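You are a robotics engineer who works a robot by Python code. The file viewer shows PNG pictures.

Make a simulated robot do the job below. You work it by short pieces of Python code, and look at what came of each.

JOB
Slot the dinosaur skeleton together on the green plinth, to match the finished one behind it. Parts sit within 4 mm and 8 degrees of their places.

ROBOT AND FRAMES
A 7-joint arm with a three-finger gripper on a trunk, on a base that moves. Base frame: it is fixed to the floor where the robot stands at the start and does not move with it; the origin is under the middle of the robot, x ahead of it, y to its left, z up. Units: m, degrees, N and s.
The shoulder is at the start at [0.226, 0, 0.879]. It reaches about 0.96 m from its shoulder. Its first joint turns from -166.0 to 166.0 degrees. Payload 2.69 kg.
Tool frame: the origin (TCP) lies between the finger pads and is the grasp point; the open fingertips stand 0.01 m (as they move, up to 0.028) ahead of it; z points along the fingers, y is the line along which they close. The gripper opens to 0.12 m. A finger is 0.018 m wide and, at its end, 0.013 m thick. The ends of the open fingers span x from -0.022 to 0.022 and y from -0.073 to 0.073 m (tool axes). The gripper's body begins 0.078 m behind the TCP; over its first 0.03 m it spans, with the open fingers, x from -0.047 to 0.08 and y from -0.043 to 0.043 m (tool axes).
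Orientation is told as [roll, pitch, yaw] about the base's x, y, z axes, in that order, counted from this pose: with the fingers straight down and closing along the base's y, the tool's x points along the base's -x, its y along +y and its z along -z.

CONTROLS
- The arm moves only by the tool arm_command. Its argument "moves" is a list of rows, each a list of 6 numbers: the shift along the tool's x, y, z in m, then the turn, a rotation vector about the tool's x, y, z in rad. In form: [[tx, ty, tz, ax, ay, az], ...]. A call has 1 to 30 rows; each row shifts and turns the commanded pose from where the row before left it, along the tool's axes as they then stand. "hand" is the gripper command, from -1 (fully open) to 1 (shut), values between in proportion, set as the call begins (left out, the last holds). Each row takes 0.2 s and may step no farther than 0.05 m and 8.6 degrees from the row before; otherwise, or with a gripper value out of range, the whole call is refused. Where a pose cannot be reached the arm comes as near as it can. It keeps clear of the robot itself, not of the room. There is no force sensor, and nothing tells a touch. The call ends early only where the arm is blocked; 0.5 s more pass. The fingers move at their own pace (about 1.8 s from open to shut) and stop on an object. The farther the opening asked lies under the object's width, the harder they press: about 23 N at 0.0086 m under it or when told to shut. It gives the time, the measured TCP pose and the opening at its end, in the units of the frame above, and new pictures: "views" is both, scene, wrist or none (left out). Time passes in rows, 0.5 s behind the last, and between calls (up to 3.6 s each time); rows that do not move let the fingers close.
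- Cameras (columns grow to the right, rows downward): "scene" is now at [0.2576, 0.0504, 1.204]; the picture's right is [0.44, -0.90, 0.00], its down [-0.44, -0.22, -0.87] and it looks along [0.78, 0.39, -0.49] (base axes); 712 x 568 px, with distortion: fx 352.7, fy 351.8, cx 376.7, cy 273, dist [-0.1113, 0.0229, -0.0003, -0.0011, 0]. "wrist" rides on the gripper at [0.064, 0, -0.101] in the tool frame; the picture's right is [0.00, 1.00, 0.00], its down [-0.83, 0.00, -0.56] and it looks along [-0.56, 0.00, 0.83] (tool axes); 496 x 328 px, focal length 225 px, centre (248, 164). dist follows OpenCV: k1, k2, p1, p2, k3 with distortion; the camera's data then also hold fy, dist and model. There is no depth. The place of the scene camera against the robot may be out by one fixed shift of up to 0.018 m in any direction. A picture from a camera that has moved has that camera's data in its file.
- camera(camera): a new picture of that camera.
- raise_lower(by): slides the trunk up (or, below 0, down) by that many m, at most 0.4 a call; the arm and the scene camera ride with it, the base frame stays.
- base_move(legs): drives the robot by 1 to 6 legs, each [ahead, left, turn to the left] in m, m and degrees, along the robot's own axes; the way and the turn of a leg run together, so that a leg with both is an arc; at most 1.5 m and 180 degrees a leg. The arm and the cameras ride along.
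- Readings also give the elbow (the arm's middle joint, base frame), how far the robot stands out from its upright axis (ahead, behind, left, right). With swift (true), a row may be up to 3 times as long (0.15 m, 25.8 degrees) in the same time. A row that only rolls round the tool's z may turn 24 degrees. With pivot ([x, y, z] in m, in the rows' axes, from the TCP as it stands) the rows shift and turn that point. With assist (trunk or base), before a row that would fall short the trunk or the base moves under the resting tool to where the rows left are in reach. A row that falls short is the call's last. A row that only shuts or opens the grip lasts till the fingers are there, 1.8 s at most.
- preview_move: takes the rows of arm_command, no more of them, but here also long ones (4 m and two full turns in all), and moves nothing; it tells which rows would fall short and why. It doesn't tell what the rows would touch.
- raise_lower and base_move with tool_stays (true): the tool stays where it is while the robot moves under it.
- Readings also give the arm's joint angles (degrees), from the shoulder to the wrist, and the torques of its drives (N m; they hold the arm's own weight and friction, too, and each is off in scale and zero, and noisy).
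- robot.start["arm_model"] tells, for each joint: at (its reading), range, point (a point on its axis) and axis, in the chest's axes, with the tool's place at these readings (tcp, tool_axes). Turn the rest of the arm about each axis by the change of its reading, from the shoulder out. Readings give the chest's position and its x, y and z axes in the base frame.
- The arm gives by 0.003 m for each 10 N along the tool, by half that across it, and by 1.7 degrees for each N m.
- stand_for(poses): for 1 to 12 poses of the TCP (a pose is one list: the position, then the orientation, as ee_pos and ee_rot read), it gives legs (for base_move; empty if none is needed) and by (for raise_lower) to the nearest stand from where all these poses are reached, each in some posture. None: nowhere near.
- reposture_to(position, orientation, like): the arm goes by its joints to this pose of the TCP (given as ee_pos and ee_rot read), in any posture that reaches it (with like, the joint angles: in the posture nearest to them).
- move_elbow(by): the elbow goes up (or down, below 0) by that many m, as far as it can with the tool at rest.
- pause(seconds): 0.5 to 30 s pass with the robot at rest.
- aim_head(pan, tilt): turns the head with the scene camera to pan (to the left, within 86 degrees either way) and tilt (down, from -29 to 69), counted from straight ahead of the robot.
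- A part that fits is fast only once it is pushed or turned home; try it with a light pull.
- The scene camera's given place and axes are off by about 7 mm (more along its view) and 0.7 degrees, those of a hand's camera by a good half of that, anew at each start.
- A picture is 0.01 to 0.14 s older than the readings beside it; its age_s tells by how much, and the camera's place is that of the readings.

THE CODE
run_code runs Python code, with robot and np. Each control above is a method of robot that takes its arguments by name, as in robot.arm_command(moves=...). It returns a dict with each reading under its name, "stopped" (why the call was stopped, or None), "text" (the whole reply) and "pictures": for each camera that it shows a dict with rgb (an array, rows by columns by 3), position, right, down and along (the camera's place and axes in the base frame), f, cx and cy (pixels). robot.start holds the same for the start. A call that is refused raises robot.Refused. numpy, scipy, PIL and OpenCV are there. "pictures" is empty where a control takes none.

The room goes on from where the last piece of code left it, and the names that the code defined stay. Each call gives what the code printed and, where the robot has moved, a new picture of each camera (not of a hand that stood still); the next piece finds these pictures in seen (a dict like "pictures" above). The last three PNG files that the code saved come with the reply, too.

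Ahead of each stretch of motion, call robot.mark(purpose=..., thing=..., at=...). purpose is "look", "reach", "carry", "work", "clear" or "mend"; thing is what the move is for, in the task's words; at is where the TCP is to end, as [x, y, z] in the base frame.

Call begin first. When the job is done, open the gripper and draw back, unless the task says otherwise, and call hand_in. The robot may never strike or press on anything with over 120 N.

Request:
begin()

```text
The code runs in /workdir/runs/start0.
time: 0.0
ee_pos: [0.1887, 0.3753, 1.0249]
ee_rot: [0.1, 0.0, -0.1]
grip_width: 0.1199
joint angles: [-34.3, 123.8, -56.8, 95.1, -49.5, 113.8, -31.4]
joint torques: [1.36, 13.41, 6.72, -4.41, -0.23, -0.04, -0.05]
elbow: [0.4481, 0.1882, 1.0957]
trunk travel left (down, up): [-0.456, 0.157]
robot x, y, heading: [-0.0013, -0.0021, -0.2]
stands out: [0.517, 0.306, 0.458, 0.306]
chest position: [0.1274, -0.0001, 0.8796]
chest axes: [[1.0, 0.0, 0.0], [0.0, 1.0, 0.0], [0.0, 0.0, 1.0]]
head pan, tilt: [26.4, 29.4]
at 0 s; pictures: scene, wrist
```

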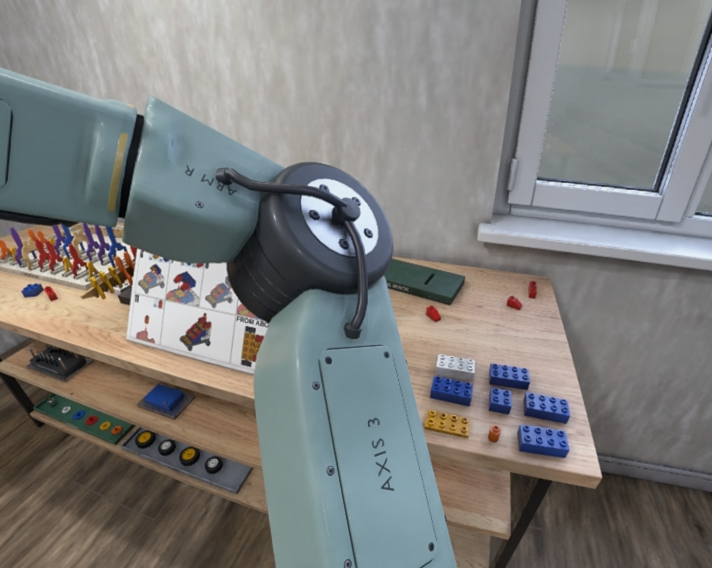

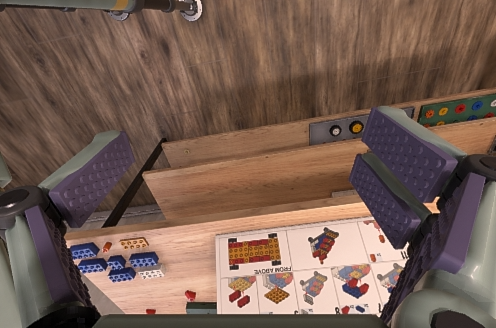

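```python
import json
s=robot.start
for k,v in s.items():
    if k!='pictures': print(k, v)
for k,p in s['pictures'].items():
    print(k,{a:b for a,b in p.items() if a!='rgb'})
print([m for m in dir(robot) if not m.startswith('_')])
robot.mark(purpose="look", thing="dinosaur skeleton and green plinth", at=list(s['ee_pos']))
r=robot.aim_head(pan=70,tilt=25)
print(r['text'])
```

```text
stopped None
text time: 0.0
ee_pos: [0.1887, 0.3753, 1.0249]
ee_rot: [0.1, 0.0, -0.1]
grip_width: 0.1199
joint angles: [-34.3, 123.8, -56.8, 95.1, -49.5, 113.8, -31.4]
joint torques: [1.36, 13.41, 6.72, -4.41, -0.23, -0.04, -0.05]
elbow: [0.4481, 0.1882, 1.0957]
trunk travel left (down, up): [-0.456, 0.157]
robot x, y, heading: [-0.0013, -0.0021, -0.2]
stands out: [0.517, 0.306, 0.458, 0.306]
chest position: [0.1274, -0.0001, 0.8796]
chest axes: [[1.0, 0.0, 0.0], [0.0, 1.0, 0.0], [0.0, 0.0, 1.0]]
head pan, tilt: [26.4, 29.4]
time 0.0
ee_pos [0.1887, 0.3753, 1.0249]
ee_rot [0.1, 0.0, -0.1]
grip_width 0.1199
joint angles [-34.3, 123.8, -56.8, 95.1, -49.5, 113.8, -31.4]
joint torques [1.36, 13.41, 6.72, -4.41, -0.23, -0.04, -0.05]
elbow [0.4481, 0.1882, 1.0957]
trunk travel left (down, up) [-0.456, 0.157]
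robot x, y, heading [-0.0013, -0.0021, -0.2]
stands out [0.517, 0.306, 0.458, 0.306]
chest position [0.1274, -0.0001, 0.8796]
chest axes [[1.0, 0.0, 0.0], [0.0, 1.0, 0.0], [0.0, 0.0, 1.0]]
head pan, tilt [26.4, 29.4]
arm_model {'at': [-34.28, 123.76, -56.77, 95.1, -49.47, 113.85, -31.37], 'range': [[-164.0, 164.0], [-66.0, 124.0], [-147.0, 147.0], [2.0, 147.0], [-164.0, 164.0], [-115.0, 115.0], [-172.0, 172.0]], 'point': [[0.1, 0.0, 0.1], [0.1, 0.0, 0.0], [0.1742, 0.0506, 0.06], [0.3218, 0.1869, 0.2161], [0.2537, 0.2598, 0.2837], [0.0625, 0.3764, 0.3827], [0.0625, 0.3763, 0.3127]], 'axis': [[0.0, 0.0, -1.0], [0.5632, -0.8263, 0.0], [0.687, 0.4683, 0.5557], [-0.0755, -0.7146, 0.6955], [-0.7809, 0.476, 0.4044], [-0.5203, -0.854, 0.0005], [-0.0003, -0.0004, -1.0]], 'slides': [False, False, False, False, False, False, False], 'tcp': [0.0625, 0.3763, 0.1473], 'tool_axes': [[-1.0, -0.0004, 0.0003], [-0.0004, 1.0, -0.0004], [-0.0003, -0.0004, -1.0]]}
scene {'position': array([0.2576, 0.0504, 1.204 ]), 'right': array([ 0.444, -0.896,  0.   ]), 'down': array([-0.4397, -0.2179, -0.8713]), 'along': array([ 0.7807,  0.3869, -0.4907]), 'f': 352.7, 'cx': 376.7, 'cy': 273.0, 'fy': 351.8, 'dist': array([-0.1113,  0.0229, -0.0003, -0.0011,  0.    ]), 'model': 'radial', 'age_s': 0.032}
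wrist {'position': array([0.1227, 0.376 , 1.1283]), 'right': array([-4.e-03,  1.e+00,  3.e-04]), 'down': array([0.8315, 0.0031, 0.5556]), 'along': array([ 0.5555,  0.0024, -0.8315]), 'f': 224.8, 'cx': 248.0, 'cy': 164.0, 'age_s': 0.042}
['Refused', 'start']
time: 1.5
ee_pos: [0.1887, 0.3753, 1.0249]
ee_rot: [0.1, 0.0, -0.1]
grip_width: 0.1199
joint angles: [-34.3, 123.8, -56.8, 95.1, -49.5, 113.8, -31.4]
joint torques: [1.25, 13.52, 6.68, -4.47, -0.22, -0.01, -0.05]
elbow: [0.4481, 0.1882, 1.0957]
trunk travel left (down, up): [-0.456, 0.157]
robot x, y, heading: [-0.0013, -0.0021, -0.2]
stands out: [0.517, 0.306, 0.458, 0.306]
chest position: [0.1274, -0.0001, 0.8796]
chest axes: [[1.0, 0.0, 0.0], [0.0, 1.0, 0.0], [0.0, 0.0, 1.0]]
head pan, tilt: [69.9, 25.0]
at 2 s; pictures: scene, wrist
```

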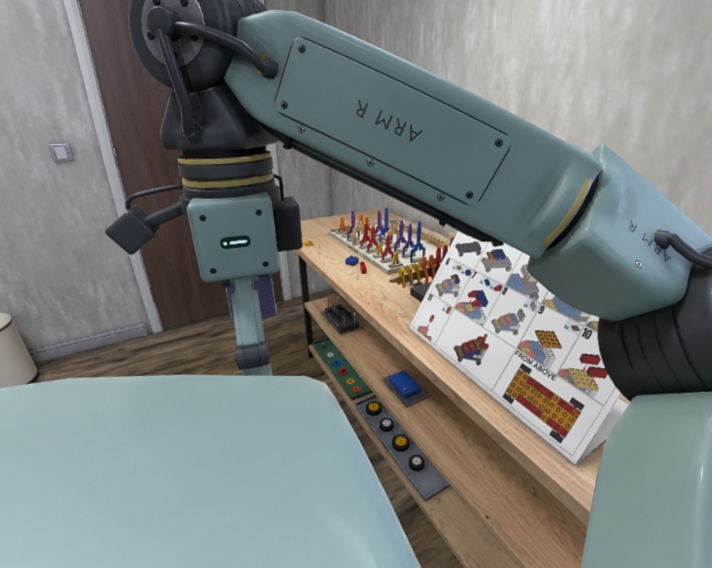

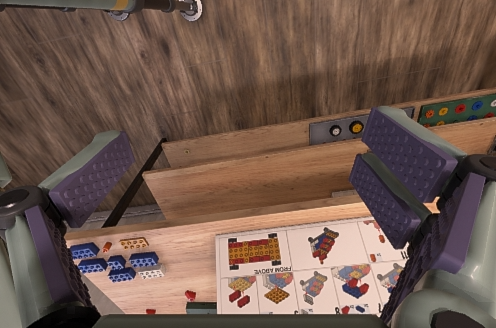

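```python
import cv2
from PIL import Image
from scipy.spatial.transform import Rotation as Rot
np.set_printoptions(precision=4,suppress=True,linewidth=150)
def ray(p,u,v):
    fx=p['f']; fy=p.get('fy',fx)
    if 'dist' in p:
        K=np.array([[fx,0,p['cx']],[0,fy,p['cy']],[0,0,1]])
        xy=cv2.undistortPointsIter(np.array([[[u,v]]],float),K,np.array(p['dist']),None,None,(cv2.TERM_CRITERIA_COUNT|cv2.TERM_CRITERIA_EPS,50,1e-9))[0,0]
    else: xy=[(u-p['cx'])/fx,(v-p['cy'])/fy]
    d=np.array(p['along'])+xy[0]*np.array(p['right'])+xy[1]*np.array(p['down'])
    return np.array(p['position']),d/np.linalg.norm(d)
def onz(p,u,v,z):
    o,d=ray(p,u,v); return o+d*(z-o[2])/d[2]
def proj(p,X):
    X=np.atleast_2d(np.array(X,float))-p['position']
    c=np.stack([X@p['right'],X@p['down'],X@p['along']],1)
    x=c[:,0]/c[:,2]; y=c[:,1]/c[:,2]
    if 'dist' in p:
        k1,k2,p1,p2,k3=p['dist']; r2=x*x+y*y; g=1+k1*r2+k2*r2*r2+k3*r2**3
        x,y=x*g+2*p1*x*y+p2*(r2+2*x*x), y*g+p1*(r2+2*y*y)+2*p2*x*y
    return np.stack([x*p['f']+p['cx'],y*p.get('fy',p['f'])+p['cy']],1)
def tri(obs):
    A=np.zeros((3,3));b=np.zeros(3);R=[]
    for p,u,v in obs:
        o,d=ray(p,u,v);M=np.eye(3)-np.outer(d,d);A+=M;b+=M@o;R.append((o,M))
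    X=np.linalg.solve(A,b)
    return X,[float(np.linalg.norm(M@(X-o))) for o,M in R]
def crop(p,box,s,name,grid=0):
    im=p['rgb'] if isinstance(p,dict) else p
    x0,y0,x1,y1=box
    c=cv2.resize(np.ascontiguousarray(im[y0:y1,x0:x1]),None,fx=s,fy=s,interpolation=cv2.INTER_CUBIC)
    if grid:
        for x in range((x0//grid+1)*grid,x1,grid):
            X=int((x-x0+.5)*s);cv2.line(c,(X,0),(X,8),(255,255,0),1);cv2.putText(c,str(x),(X-12,20),0,0.4,(255,255,0),1)
        for y in range((y0//grid+1)*grid,y1,grid):
            Y=int((y-y0+.5)*s);cv2.line(c,(0,Y),(8,Y),(255,255,0),1);cv2.putText(c,str(y),(10,Y+4),0,0.4,(255,255,0),1)
    Image.fromarray(c).save(name); return c
S0=robot.start['pictures']['scene'];W0=robot.start['pictures']['wrist'];S1=seen['scene']
print(tri([(S0,599,477),(W0,60,222)]))
print(tri([(S0,128,341),(S1,411,329)]))
print(tri([(S0,494,433),(W0,107,247)]))
print(tri([(S0,433,313),(W0,190,296)]))
print(tri([(S0,33,290),(S1,351,261)]))
for z in (0.7,0.75,0.8):
  print(z,[onz(S0,u,v,z) for u,v in [(599,477),(552,279),(0,318)]],[onz(S1,u,v,z) for u,v in [(300,250),(585,505),(302,221),(376,209)]])
crop(S1,(280,180,500,340),5,'a.png',20)
crop(S0,(0,200,200,360),5,'b.png',20)
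```

```text
(array([ 0.608 , -0.1225,  0.7213]), [0.02044673043713843, 0.02044673043713844])
(array([0.4737, 0.6608, 0.7989]), [0.001095991519293015, 0.0010959915192930631])
(array([0.5912, 0.0385, 0.7893]), [0.00033248750183360296, 0.0003324875018334124])
(array([0.8245, 0.205 , 0.7878]), [0.0010345957943936558, 0.0010345957943938898])
(array([0.4802, 1.1269, 0.7685]), [0.0037283345175425017, 0.0037283345175427303])
0.7 [array([ 0.6488, -0.127 ,  0.7   ]), array([ 1.2538, -0.025 ,  0.7   ]), array([0.4084, 1.2198, 0.7   ])] [array([0.3584, 1.4549, 0.7   ]), array([0.5835, 0.272 , 0.7   ]), array([0.4315, 1.8631, 0.7   ]), array([0.8654, 1.954 , 0.7   ])]
0.75 [array([ 0.61  , -0.1094,  0.75  ]), array([ 1.155 , -0.0175,  0.75  ]), array([0.3935, 1.1038, 0.75  ])] [array([0.3426, 1.3236, 0.75  ]), array([0.5457, 0.2561, 0.75  ]), array([0.4085, 1.692 , 0.75  ]), array([0.8001, 1.7741, 0.75  ])]
0.8 [array([ 0.5712, -0.0918,  0.8   ]), array([ 1.0561, -0.0101,  0.8   ]), array([0.3785, 0.9878, 0.8   ])] [array([0.3267, 1.1924, 0.8   ]), array([0.5079, 0.2402, 0.8   ]), array([0.3855, 1.521 , 0.8   ]), array([0.7348, 1.5942, 0.8   ])]
at 2 s; pictures: a.png, b.png
```

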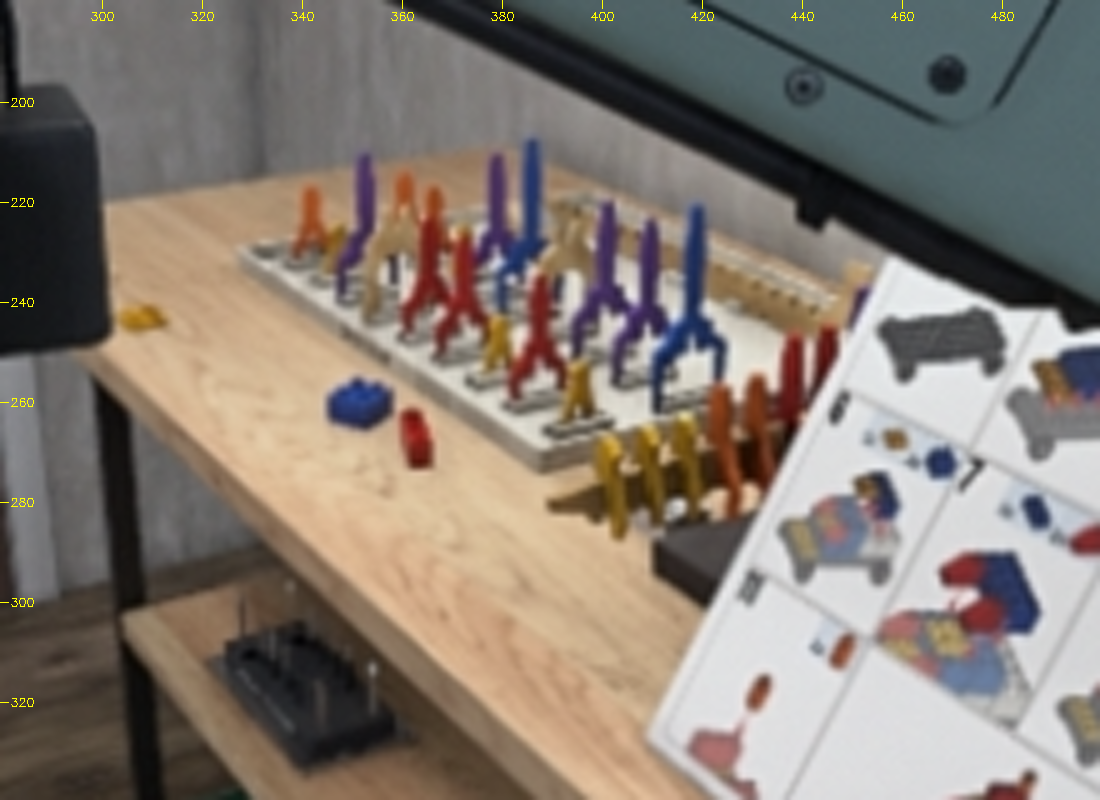

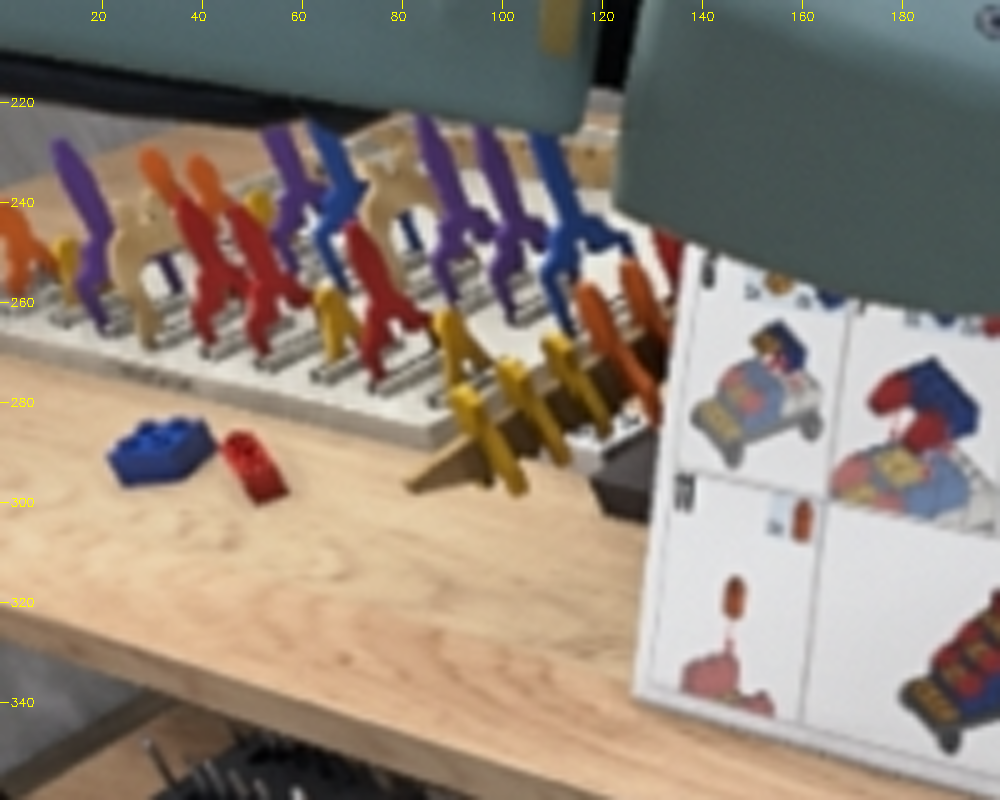

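```python
AM=robot.start['arm_model']
Q0=np.array(AM['at']);PT=np.array(AM['point']);AX=np.array(AM['axis']);AX/=np.linalg.norm(AX,axis=1)[:,None]
RNG=np.array(AM['range'])
def fk(q,full=False):
    R=np.eye(3);t=np.zeros(3);pts=[]
    for i in range(7):
        pts.append(R@PT[i]+t)
        Ri=Rot.from_rotvec(AX[i]*np.radians(q[i]-Q0[i])).as_matrix()
        t=R@(PT[i]-Ri@PT[i])+t;R=R@Ri
    p=R@np.array(AM['tcp'])+t;Rt=R@np.array(AM['tool_axes']).T
    return (p,Rt,np.array(pts)) if full else (p,Rt)
R0=np.diag([-1.,1,-1])
def rpy2R(e): return Rot.from_euler('xyz',e,degrees=True).as_matrix()@R0
def R2rpy(R): return Rot.from_matrix(R@R0.T).as_euler('xyz',degrees=True)
from scipy.optimize import least_squares
def ik(p,R,q0,w=0.002):
    def f(q):
        a,b=fk(q);return np.r_[(a-p)*100,Rot.from_matrix(b@R.T).as_rotvec()*30,(q-q0)*w]
    s=least_squares(f,np.clip(q0,RNG[:,0]+.1,RNG[:,1]-.1),bounds=(RNG[:,0],RNG[:,1]));return s.x,np.linalg.norm(s.fun[:6])
print(fk(Q0))
rng=np.random.default_rng(0)
for tgt in ([0.45,-0.15,0.02],[0.55,0,-0.15]):
  for k in range(14):
    q,e=ik(np.array(tgt),R0,rng.uniform(RNG[:,0]*.8,RNG[:,1]*.8),0.0005)
    if e<0.02: print(tgt,q.round(),fk(q,1)[2][3])
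```

```text
(array([0.0625, 0.3763, 0.1473]), array([[-1.    , -0.0004, -0.0003],
       [-0.0004,  1.    , -0.0004],
       [ 0.0003, -0.0004, -1.    ]]))
[0.45, -0.15, 0.02] [ -43.  117.   66.  113. -125.  -99.  -79.] [0.3521 0.1894 0.1771]
[0.45, -0.15, 0.02] [-46. 124.  69. 113.  51.  93. 106.] [0.326  0.1869 0.2117]
[0.45, -0.15, 0.02] [ -41.  114.   64.  113. -123. -102.  -80.] [0.363  0.1884 0.1616]
[0.45, -0.15, 0.02] [  80.  101.  -57.  113.  -65.  115. -138.] [ 0.1897 -0.3388  0.0895]
[0.45, -0.15, 0.02] [  88.  116.  -65.  113.  -56.  101. -147.] [ 0.1407 -0.317   0.1694]
[0.45, -0.15, 0.02] [  80.  101.  -57.  113.  115. -115.   42.] [ 0.1896 -0.3388  0.0895]
[0.45, -0.15, 0.02] [ -34.  101.   57.  113. -115. -115.  -88.] [0.4072 0.1687 0.0896]
[0.45, -0.15, 0.02] [  80.  101.  -57.  113.  115. -115.   42.] [ 0.1896 -0.3388  0.0895]
[0.55, 0, -0.15] [-52.  78.  68. 113.  94. 115. 122.] [ 0.3454  0.2578 -0.0647]
[0.55, 0, -0.15] [  54.   84.  -73.  113.   91. -108.   58.] [ 0.3382 -0.2707 -0.0281]
[0.55, 0, -0.15] [ -52.   78.   68.  113.  -86. -115.  -58.] [ 0.3453  0.2578 -0.0647]
[0.55, 0, -0.15] [ -54.   83.   72.  113.  -90. -110.  -58.] [ 0.3396  0.2686 -0.035 ]
[0.55, 0, -0.15] [-54.  85.  74. 113.  88. 107. 122.] [ 0.3371  0.2723 -0.0211]
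at 2 s; pictures: none, as the robot has not moved
```

```python
def state(r):
    global ST
    ST=r; return r
def brief(r):
    print('t',r['time'],'pos',r['ee_pos'],'rot',r['ee_rot'],'grip',r['grip_width'],'q',r['joint angles'],'stopped',r['stopped'])
q,e=ik(np.array([0.38,-0.16,0.10]),R0,np.array([88,120,-60,110,-55,110,-140.]));print(q,e,fk(q,1)[2][3])
robot.mark(purpose="look", thing="dinosaur kit on the table", at=[0.507,-0.16,1.13])
r=robot.raise_lower(by=0.15);brief(r)
r=robot.reposture_to(position=[0.507,-0.16,1.13],orientation=[0,0,0],like=list(q));print(r['text'])
r=state(robot.aim_head(pan=50,tilt=32))
```

```text
[  94.7179  114.4437  -49.5829  111.1437  -49.1781  113.6565 -145.5427] 0.00014560133092527598 [ 0.1006 -0.3194  0.1698]
t 4.0 pos [0.189, 0.3767, 1.1769] rot [0.1, 0.0, -0.1] grip 0.1199 q [-34.3, 123.5, -56.8, 95.3, -49.6, 113.8, -31.3] stopped None
Traceback (most recent call last):
  File "code4", line 10, in <module>
    r=robot.reposture_to(position=[0.507,-0.16,1.13],orientation=[0,0,0],like=list(q));print(r['text'])
Refused: it found no way there; nothing moved
at 4 s; pictures: scene, wrist
```

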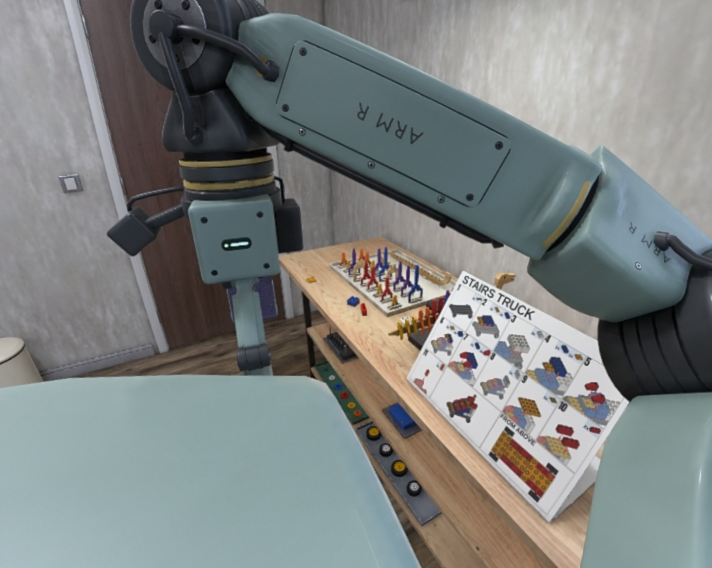

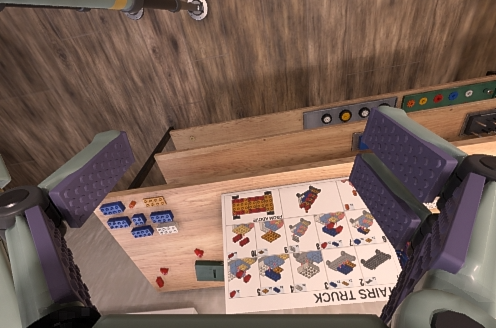

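```python
ST=r
def cur(r=None):
    r=r or ST
    return np.array(r['ee_pos']),rpy2R(r['ee_rot'])
def rows_from(p,R,poses):
    rows=[]
    for p1,R1 in poses:
        rows.append(list(map(float,np.r_[R.T@(np.array(p1)-p),Rot.from_matrix(R.T@R1).as_rotvec()])));p,R=np.array(p1),R1
    return rows
def seg(p,R,p1,R1,step=0.045,astep=8.0,nmin=1):
    p1=np.array(p1,float);rv=Rot.from_matrix(R.T@R1).as_rotvec()
    n=int(max(nmin,np.ceil(np.linalg.norm(p1-p)/step),np.ceil(np.degrees(np.linalg.norm(rv))/astep)))
    return [(p+(p1-p)*k/n,R@Rot.from_rotvec(rv*k/n).as_matrix()) for k in range(1,n+1)]
p,R=cur()
sh=np.array([0.227,0,0])
a0=np.arctan2(p[1],p[0]-sh[0]);r0=np.hypot(p[1],p[0]-sh[0])
poses=[]
N=19
for k in range(1,N+1):
    s_=k/N;a=a0+(np.radians(-35)-a0)*s_;rr=r0+(0.37-r0)*s_
    poses.append((np.array([sh[0]+rr*np.cos(a),rr*np.sin(a),p[2]-0.04*s_]),R))
rows=rows_from(p,R,poses)
print(np.abs(rows).max(0),poses[-1][0])
print(robot.preview_move(moves=rows)['text'])
S2=seen['scene'];W2=seen['wrist']
print(tri([(S2,463,270),(W2,420,305)]), tri([(W2,227,314),(S0,300,120)]))
print(onz(W2,196,261,0.80),onz(W2,196,280,0.80),onz(S0,451,298,0.8),onz(S0,466,276,0.8))
crop(S2,(300,220,540,380),4,'a.png',20)
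```

```text
[0.0454 0.0447 0.0021 0.     0.     0.    ] [ 0.5301 -0.2122  1.1369]
would fall short: row 17, 18, 19 (row 17: the arm would meet the robot's body; short by 0.038 m and 0.0 degrees; another posture of the arm reaches the last pose; with assist the robot looks for a place from which the rows are in reach)
(array([0.6411, 0.7425, 1.0353]), [0.011438601072541979, 0.011438601072541436]) (array([0.5845, 0.3281, 1.1289]), [0.04013352334010213, 0.040133523340102])
[0.8646 0.1928 0.8   ] [0.99   0.1773 0.8   ] [0.8737 0.1829 0.8   ] [0.9795 0.1772 0.8   ]
at 4 s; pictures: scene, wrist, a.png
```

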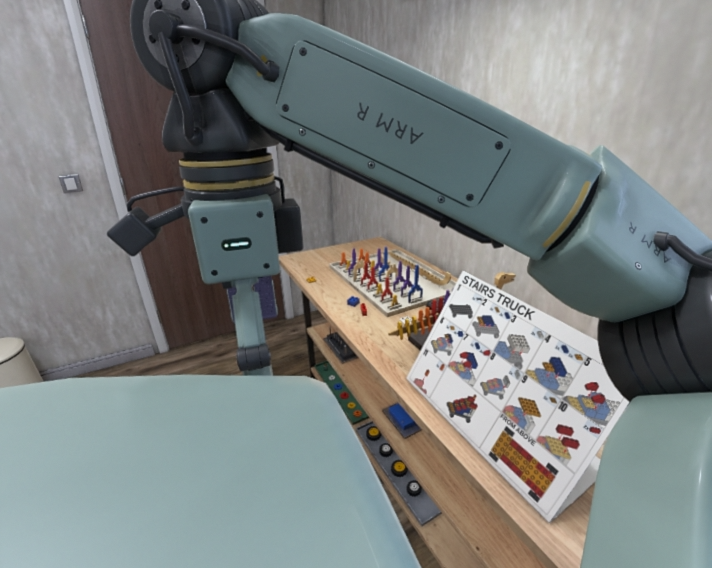

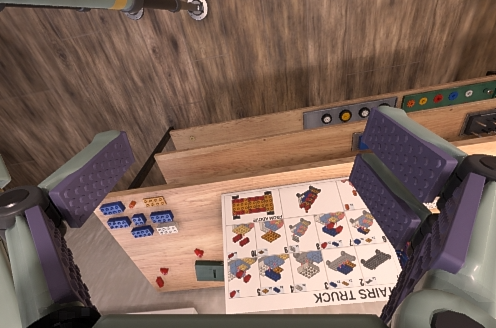

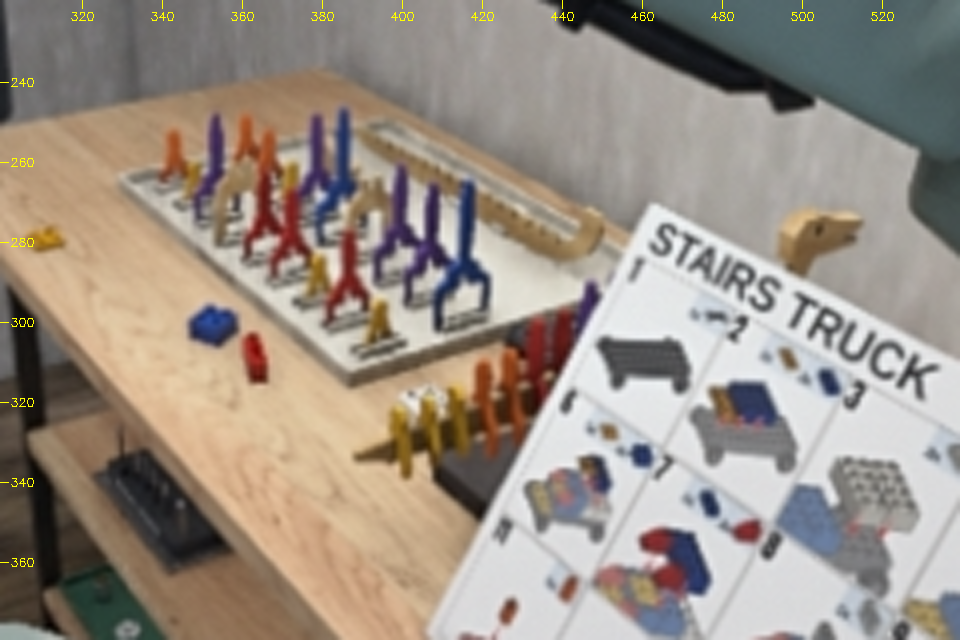

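```python
poses=[]
N=20
for k in range(1,N+1):
    s_=k/N;a=a0+(np.radians(-28)-a0)*s_;rr=r0+(0.48-r0)*s_
    poses.append((np.array([sh[0]+rr*np.cos(a),rr*np.sin(a),p[2]-0.02*s_]),R))
rows=rows_from(p,R,poses)
print(np.linalg.norm(np.array(rows)[:,:3],axis=1).max(),poses[-1][0])
pv=robot.preview_move(moves=rows);print(pv)
```

```text
0.05179940969336946 [ 0.6508 -0.2253  1.1569]
{'stopped': None, 'text': "would fall short: row 20 (row 20: the arm would meet the robot's body; short by 0.043 m and 0.0 degrees; another posture of the arm reaches the last pose; with assist the robot looks for a place from which the rows are in reach)", 'would fall short': "row 20 (row 20: the arm would meet the robot's body; short by 0.043 m and 0.0 degrees; another posture of the arm reaches the last pose; with assist the robot looks for a place from which the rows are in reach)", 'pictures': {}}
at 4 s; pictures: scene, wrist
```

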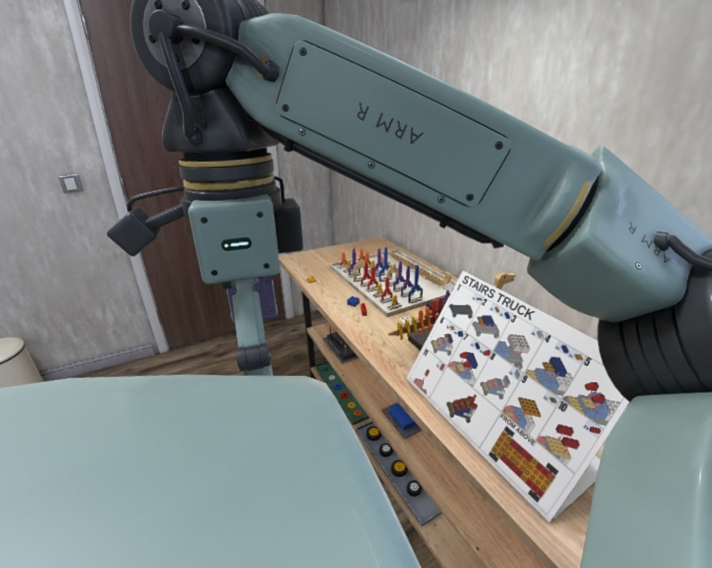

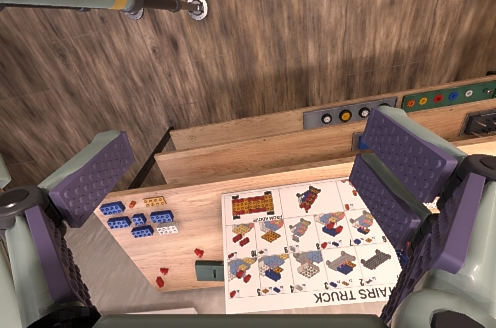

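```python
poses=[]
N=21
for k in range(1,N+1):
    s_=k/N;a=a0+(np.radians(-19)-a0)*s_;rr=r0+(0.50-r0)*min(1,s_*1.8)
    poses.append((np.array([sh[0]+rr*np.cos(a),rr*np.sin(a),p[2]-0.0*s_]),R))
rows=rows_from(p,R,poses)
print(np.linalg.norm(np.array(rows)[:,:3],axis=1).max(),poses[-1][0],poses[10][0])
pv=robot.preview_move(moves=rows);print(pv['text'])
if 'none' in pv['text'] and np.linalg.norm(np.array(rows)[:,:3],axis=1).max()<0.05:
    robot.mark(purpose="look", thing="green plinth behind the board", at=list(poses[-1][0]))
    r=robot.arm_command(moves=rows[:11],views='wrist');brief(r);W3=r['pictures']['wrist']
    r=state(robot.arm_command(moves=rows[11:],views='wrist'));brief(r);W4=r['pictures']['wrist']
    r=state(robot.aim_head(pan=42,tilt=35))
    crop(W3,(0,0,496,328),2,'a.png',40)
```

```text
0.04784475458217549 [ 0.6998 -0.1628  1.1769] [0.6277 0.2874 1.1769]
would fall short: row 13 (row 13: joint 2, 6 at its end (1 is at the shoulder); short by 0.037 m and 1.0 degrees; no clear posture reaches the last pose from here; it does with the base 0.1 m ahead and 0.0 to the left; it does with the tool turned by [-15.0, 0.0, 0.0] degrees about the base axes; with assist the robot looks for a place from which the rows are in reach)
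at 4 s; pictures: scene, wrist
```

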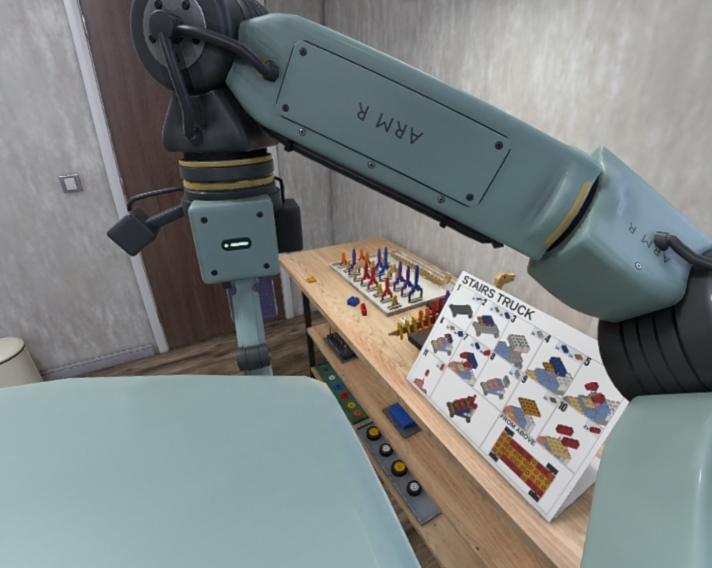

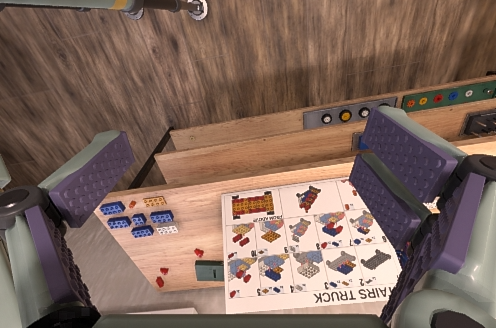

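```python
poses=[]
N=21
for k in range(1,N+1):
    s_=k/N;a=a0+(np.radians(-19)-a0)*s_;rr=r0+(0.49-r0)*min(1,s_*1.8)
    poses.append((np.array([sh[0]+rr*np.cos(a),rr*np.sin(a),p[2]-0.04*min(1,s_*1.8)]),R))
rows=rows_from(p,R,poses)
print(np.linalg.norm(np.array(rows)[:,:3],axis=1).max(),poses[-1][0],poses[10][0])
pv=robot.preview_move(moves=rows);print(pv['text'])
if 'row ' not in pv['text'] and np.linalg.norm(np.array(rows)[:,:3],axis=1).max()<0.05:
    robot.mark(purpose="look", thing="green plinth behind the board", at=list(poses[-1][0]))
    r=robot.arm_command(moves=rows[:11],views='wrist');brief(r);W3=r['pictures']['wrist']
    r=state(robot.arm_command(moves=rows[11:],views='wrist'));brief(r);W4=r['pictures']['wrist']
    r=state(robot.aim_head(pan=42,tilt=35))
    crop(W3,(0,0,496,328),2,'a.png',40)
```

```text
0.046903386298849055 [ 0.6903 -0.1595  1.1369] [0.62   0.2819 1.1392]
every row is in reach
at 4 s; pictures: scene, wrist
```

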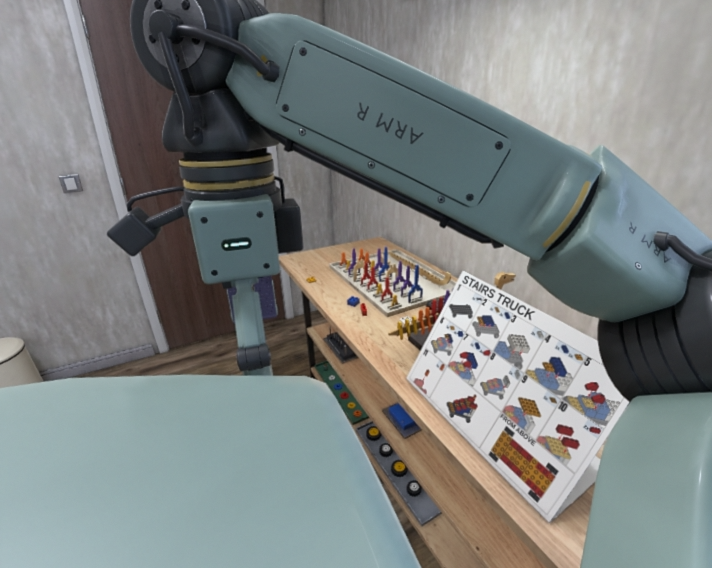

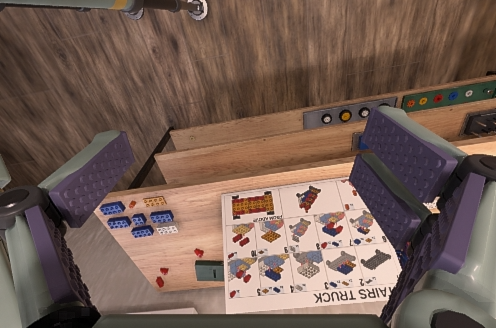

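```python
def ok(rows):
    t=robot.preview_move(moves=rows)['text']
    if not t.startswith('every row'): print(t)
    return t.startswith('every row')
robot.mark(purpose="look", thing="green plinth behind the board", at=list(poses[-1][0]))
r=robot.arm_command(moves=rows[:11],views='wrist');brief(r);W3=r['pictures']['wrist']
r=state(robot.arm_command(moves=rows[11:],views='wrist'));brief(r);W4=r['pictures']['wrist']
r=state(robot.aim_head(pan=42,tilt=35))
crop(W3,(0,0,496,328),2,'a.png',40)
```

```text
t 6.7 pos [0.6201, 0.2832, 1.1387] rot [0.1, 0.1, -0.1] grip 0.1199 q [11.1, 117.0, -66.3, 80.8, -64.3, 115.2, -98.8] stopped None
t 9.2 pos [0.6926, -0.1574, 1.1388] rot [0.2, -0.1, 0.1] grip 0.1199 q [64.3, 117.3, -66.9, 78.5, -64.9, 115.5, -154.3] stopped None
at 11 s; pictures: scene, wrist, a.png
```

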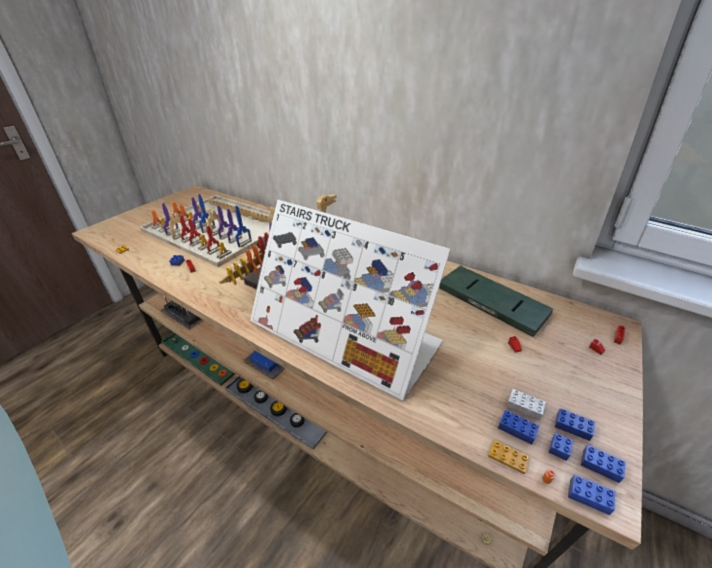

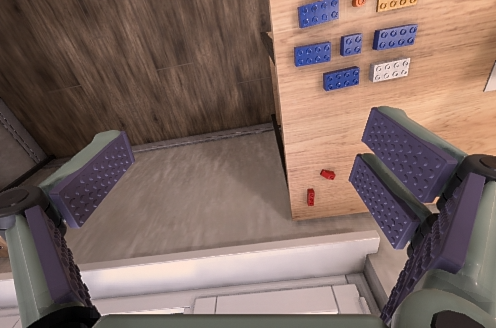

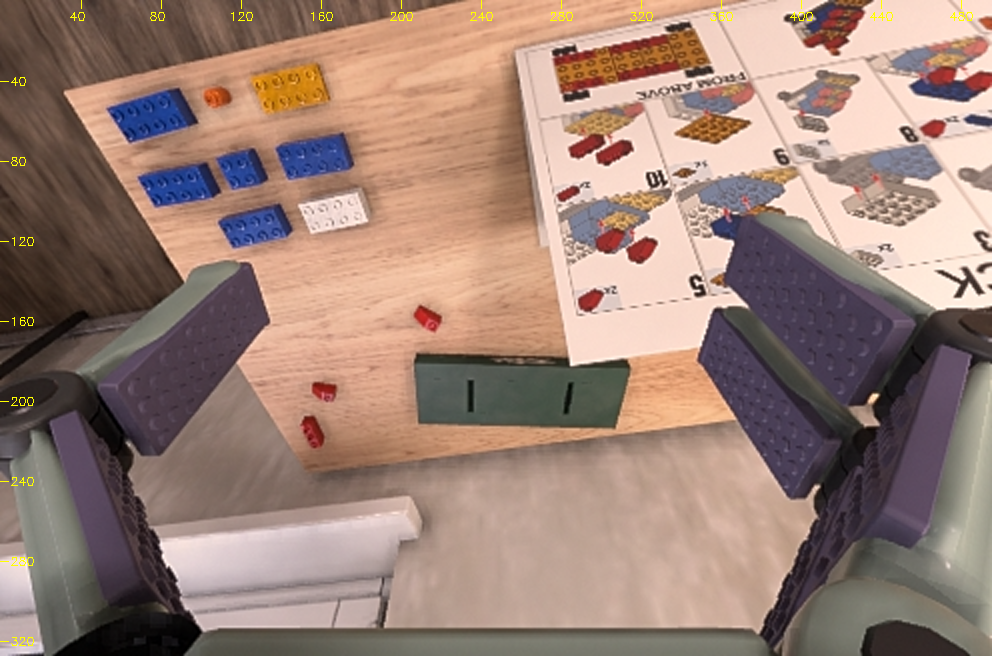

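```python
S3=seen['scene']
crop(S3,(120,160,400,320),4,'a.png',20)
crop(S3,(420,240,580,350),6,'b.png',20)
print('board TL',tri([(S3,278,199),(S2,463,270)]),tri([(S3,278,199),(W2,405,306)]))
print('board TR',tri([(S3,449,247),(W3,284.5,182),(W2,227,314)]))
print('board BR',tri([(S3,404,399),(W3,258,25),(W2,221,194)]))
print('table FR',tri([(S3,641,543),(W3,32,45),(S0,601,478)]))
print('table BR',tri([(S3,642,320),(W3,151.5,235),(W4,292,220),(S0,552,279)]))
print('plinth',tri([(S3,552,308),(W3,209,211),(S0,466,276)]),tri([(S3,534,330),(W3,207.5,180),(S0,451,298)]),tri([(S3,460,266),(W3,307.5,213.5)]))
print('slots',tri([(S3,517,305),(W3,235,197)]),tri([(S3,474,285),(W3,284,199)]))
print('skull',tri([(S3,326,199),(S2,505,277)]))
for u,v in [(72,233),(196,186),(219,264),(139,228),(270,222)]: print(onz(S3,u,v,0.775))
```

```text
board TL (array([0.6247, 0.7161, 1.0372]), [0.0005825658755339134, 0.0005825658755343245]) (array([0.6104, 0.6918, 1.0558]), [0.006081847908910541, 0.006081847908910328])
board TR (array([0.7134, 0.3285, 1.033 ]), [0.005642708837533529, 0.0055689363815871005, 0.0011682837616509023])
board BR (array([0.569 , 0.3   , 0.7742]), [0.0033489330626448725, 0.0024514800656894177, 0.001627574525262155])
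table FR (array([ 0.6009, -0.1121,  0.7675]), [0.002064861092102226, 0.007820697778351674, 0.006631697097717537])
table BR (array([ 1.1469, -0.0185,  0.7629]), [0.005747312687449211, 0.006990403264700988, 0.004897035852583057, 0.008082181165075523])
plinth (array([1.0052, 0.1802, 0.7893]), [0.004148796943139275, 0.0073268018168179865, 0.0034490190813814717]) (array([0.8997, 0.1857, 0.7872]), [0.0026119903893317728, 0.006708130411324744, 0.004222479143573695]) (array([1.0324, 0.4595, 0.7749]), [0.004640818978066264, 0.004640818978066193])
slots (array([0.9523, 0.2517, 0.794 ]), [0.004234417731208893, 0.004234417731208854]) (array([0.9829, 0.3862, 0.7695]), [0.0029830235863841335, 0.00298302358638424])
skull (array([0.8373, 0.812 , 0.9415]), [0.0008837317802604857, 0.0008837317802607648])
[0.2747 1.6245 0.775 ]
[0.7998 1.6984 0.775 ]
[0.5581 0.9966 0.775 ]
[0.4688 1.4539 0.775 ]
[0.8187 1.1162 0.775 ]
at 11 s; pictures: a.png, b.png
```

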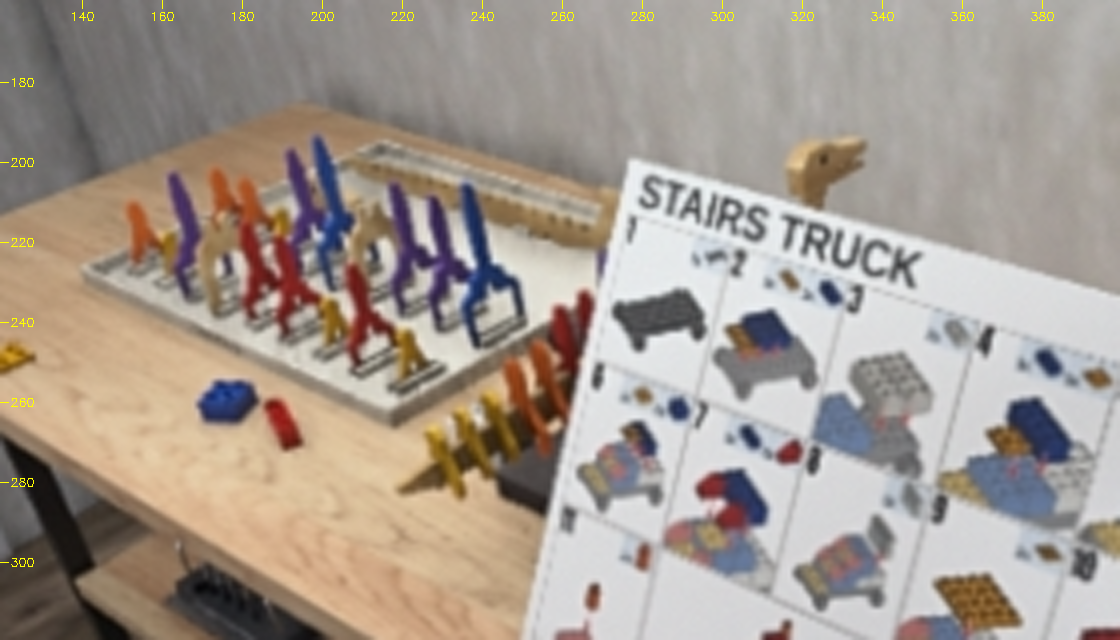

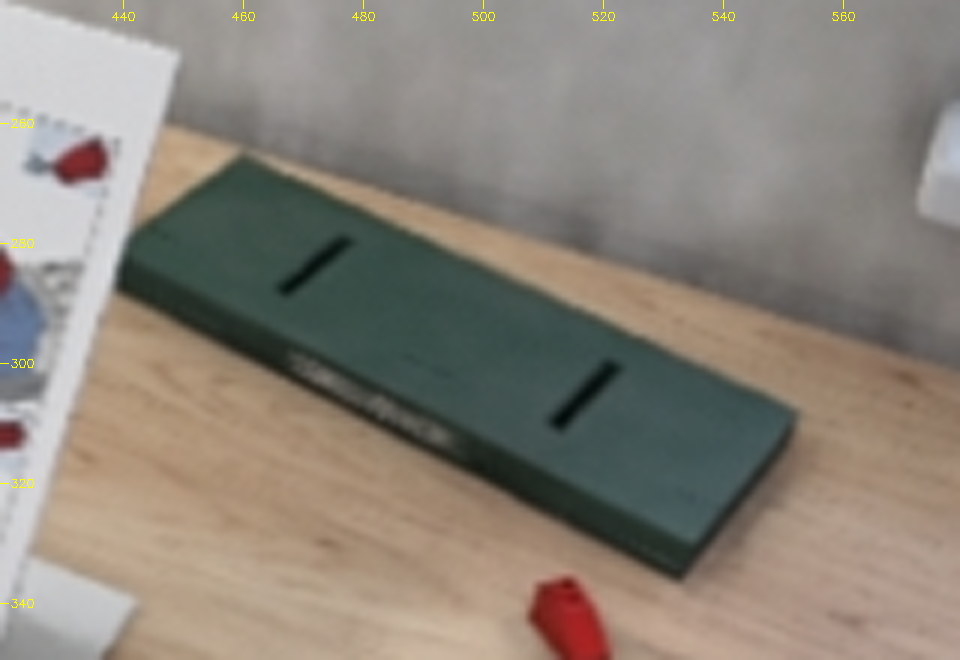

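```python
TH=np.radians(10.6);Nn=np.array([np.cos(TH),np.sin(TH),0]);Tt=np.array([-np.sin(TH),np.cos(TH),0]);Zz=np.array([0,0,1.])
def W(n,t,z=0): return n*Nn+t*Tt+z*Zz
def NT(X): X=np.array(X);return np.array([X@Nn,X@Tt,X@Zz]).T
def leg_to(b,g):
    h=np.radians(b[2]);th=np.radians(g[2]-b[2]);d=np.array(g[:2])-np.array(b[:2])
    d=np.array([[np.cos(h),np.sin(h)],[-np.sin(h),np.cos(h)]])@d
    if abs(th)>1e-5:
        V=np.array([[np.sin(th),-(1-np.cos(th))],[1-np.cos(th),np.sin(th)]])/th;d=np.linalg.solve(V,d)
    return [float(d[0]),float(d[1]),float(np.degrees(th))]
g=W(0.12,0.92)
lg=leg_to(ST['robot x, y, heading'],[g[0],g[1],10.6]);print(lg)
robot.mark(purpose="look", thing="rack of parts and finished skeleton", at=list(W(0.81,0.76,1.137)))
r=state(robot.base_move(legs=[lg]));print(r['text']);S4=r['pictures']['scene']
r=state(robot.aim_head(pan=8,tilt=46));S5=r['pictures']['scene']
```

```text
[0.034423705259701176, 0.9305605678925821, 10.799999999999999]
time: 18.0
ee_pos: [0.6522, 0.8887, 1.1379]
ee_rot: [0.0, 0.1, 11.6]
grip_width: 0.1199
joint angles: [64.1, 117.3, -67.0, 78.5, -65.1, 115.6, -154.3]
joint torques: [1.41, 17.81, 7.73, -2.63, -0.12, -0.04, -0.05]
elbow: [0.3816, 0.7232, 1.2038]
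trunk travel left (down, up): [-0.605, 0.008]
robot x, y, heading: [-0.0573, 0.9051, 11.7]
stands out: [0.742, 0.306, 0.306, 0.338]
chest position: [0.0657, 0.9308, 1.0286]
chest axes: [[0.9797, 0.2003, 0.0001], [-0.2003, 0.9797, 0.0002], [0.0, -0.0003, 1.0]]
head pan, tilt: [42.1, 35.0]
at 19 s; pictures: scene, wrist
```

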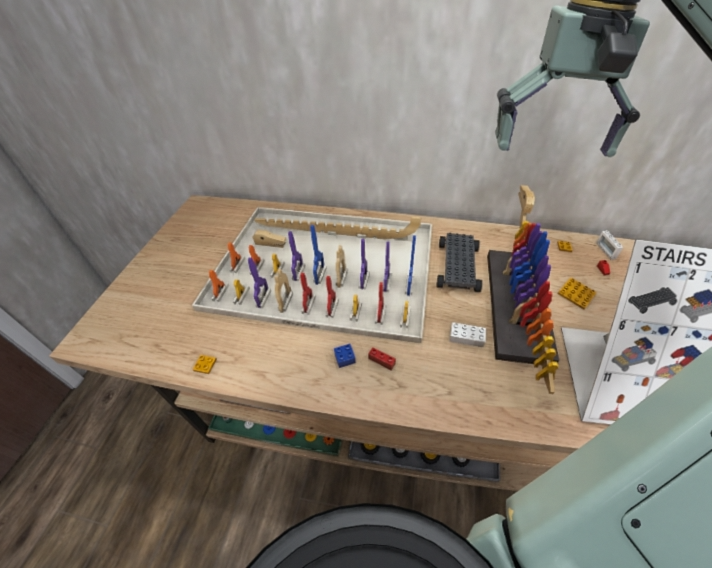

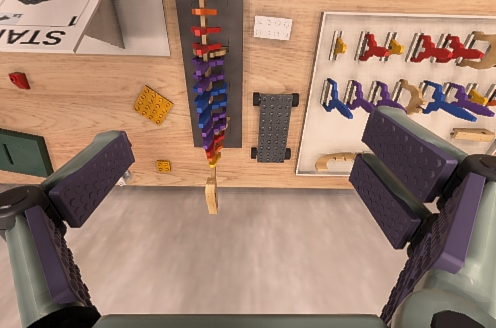

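```python
W5=seen['wrist']
def avg(cam,n=6):
    ps=[robot.camera(camera=cam)['pictures'][cam] for _ in range(n)]
    p=dict(ps[0]);p['rgb']=np.mean([q['rgb'].astype(float) for q in ps],0).round().astype(np.uint8);return p
S5=avg('scene');W5=avg('wrist')
crop(S5,(180,195,450,350),5,'a.png',20)
crop(S5,(470,175,590,400),6,'b.png',20)
crop(W5,(150,0,496,220),4,'c.png',20)
print({k:v for k,v in S5.items() if k!='rgb'})
```

```text
{'position': array([0.1876, 0.9701, 1.3219]), 'right': array([ 0.3359, -0.9419,  0.    ]), 'down': array([-0.6773, -0.2416, -0.6949]), 'along': array([ 0.6546,  0.2335, -0.7191]), 'f': 352.7, 'cx': 376.7, 'cy': 273.0, 'fy': 351.8, 'dist': array([-0.1113,  0.0229, -0.0003, -0.0011,  0.    ]), 'model': 'radial', 'age_s': 0.044}
at 19 s; pictures: a.png, b.png, c.png
```

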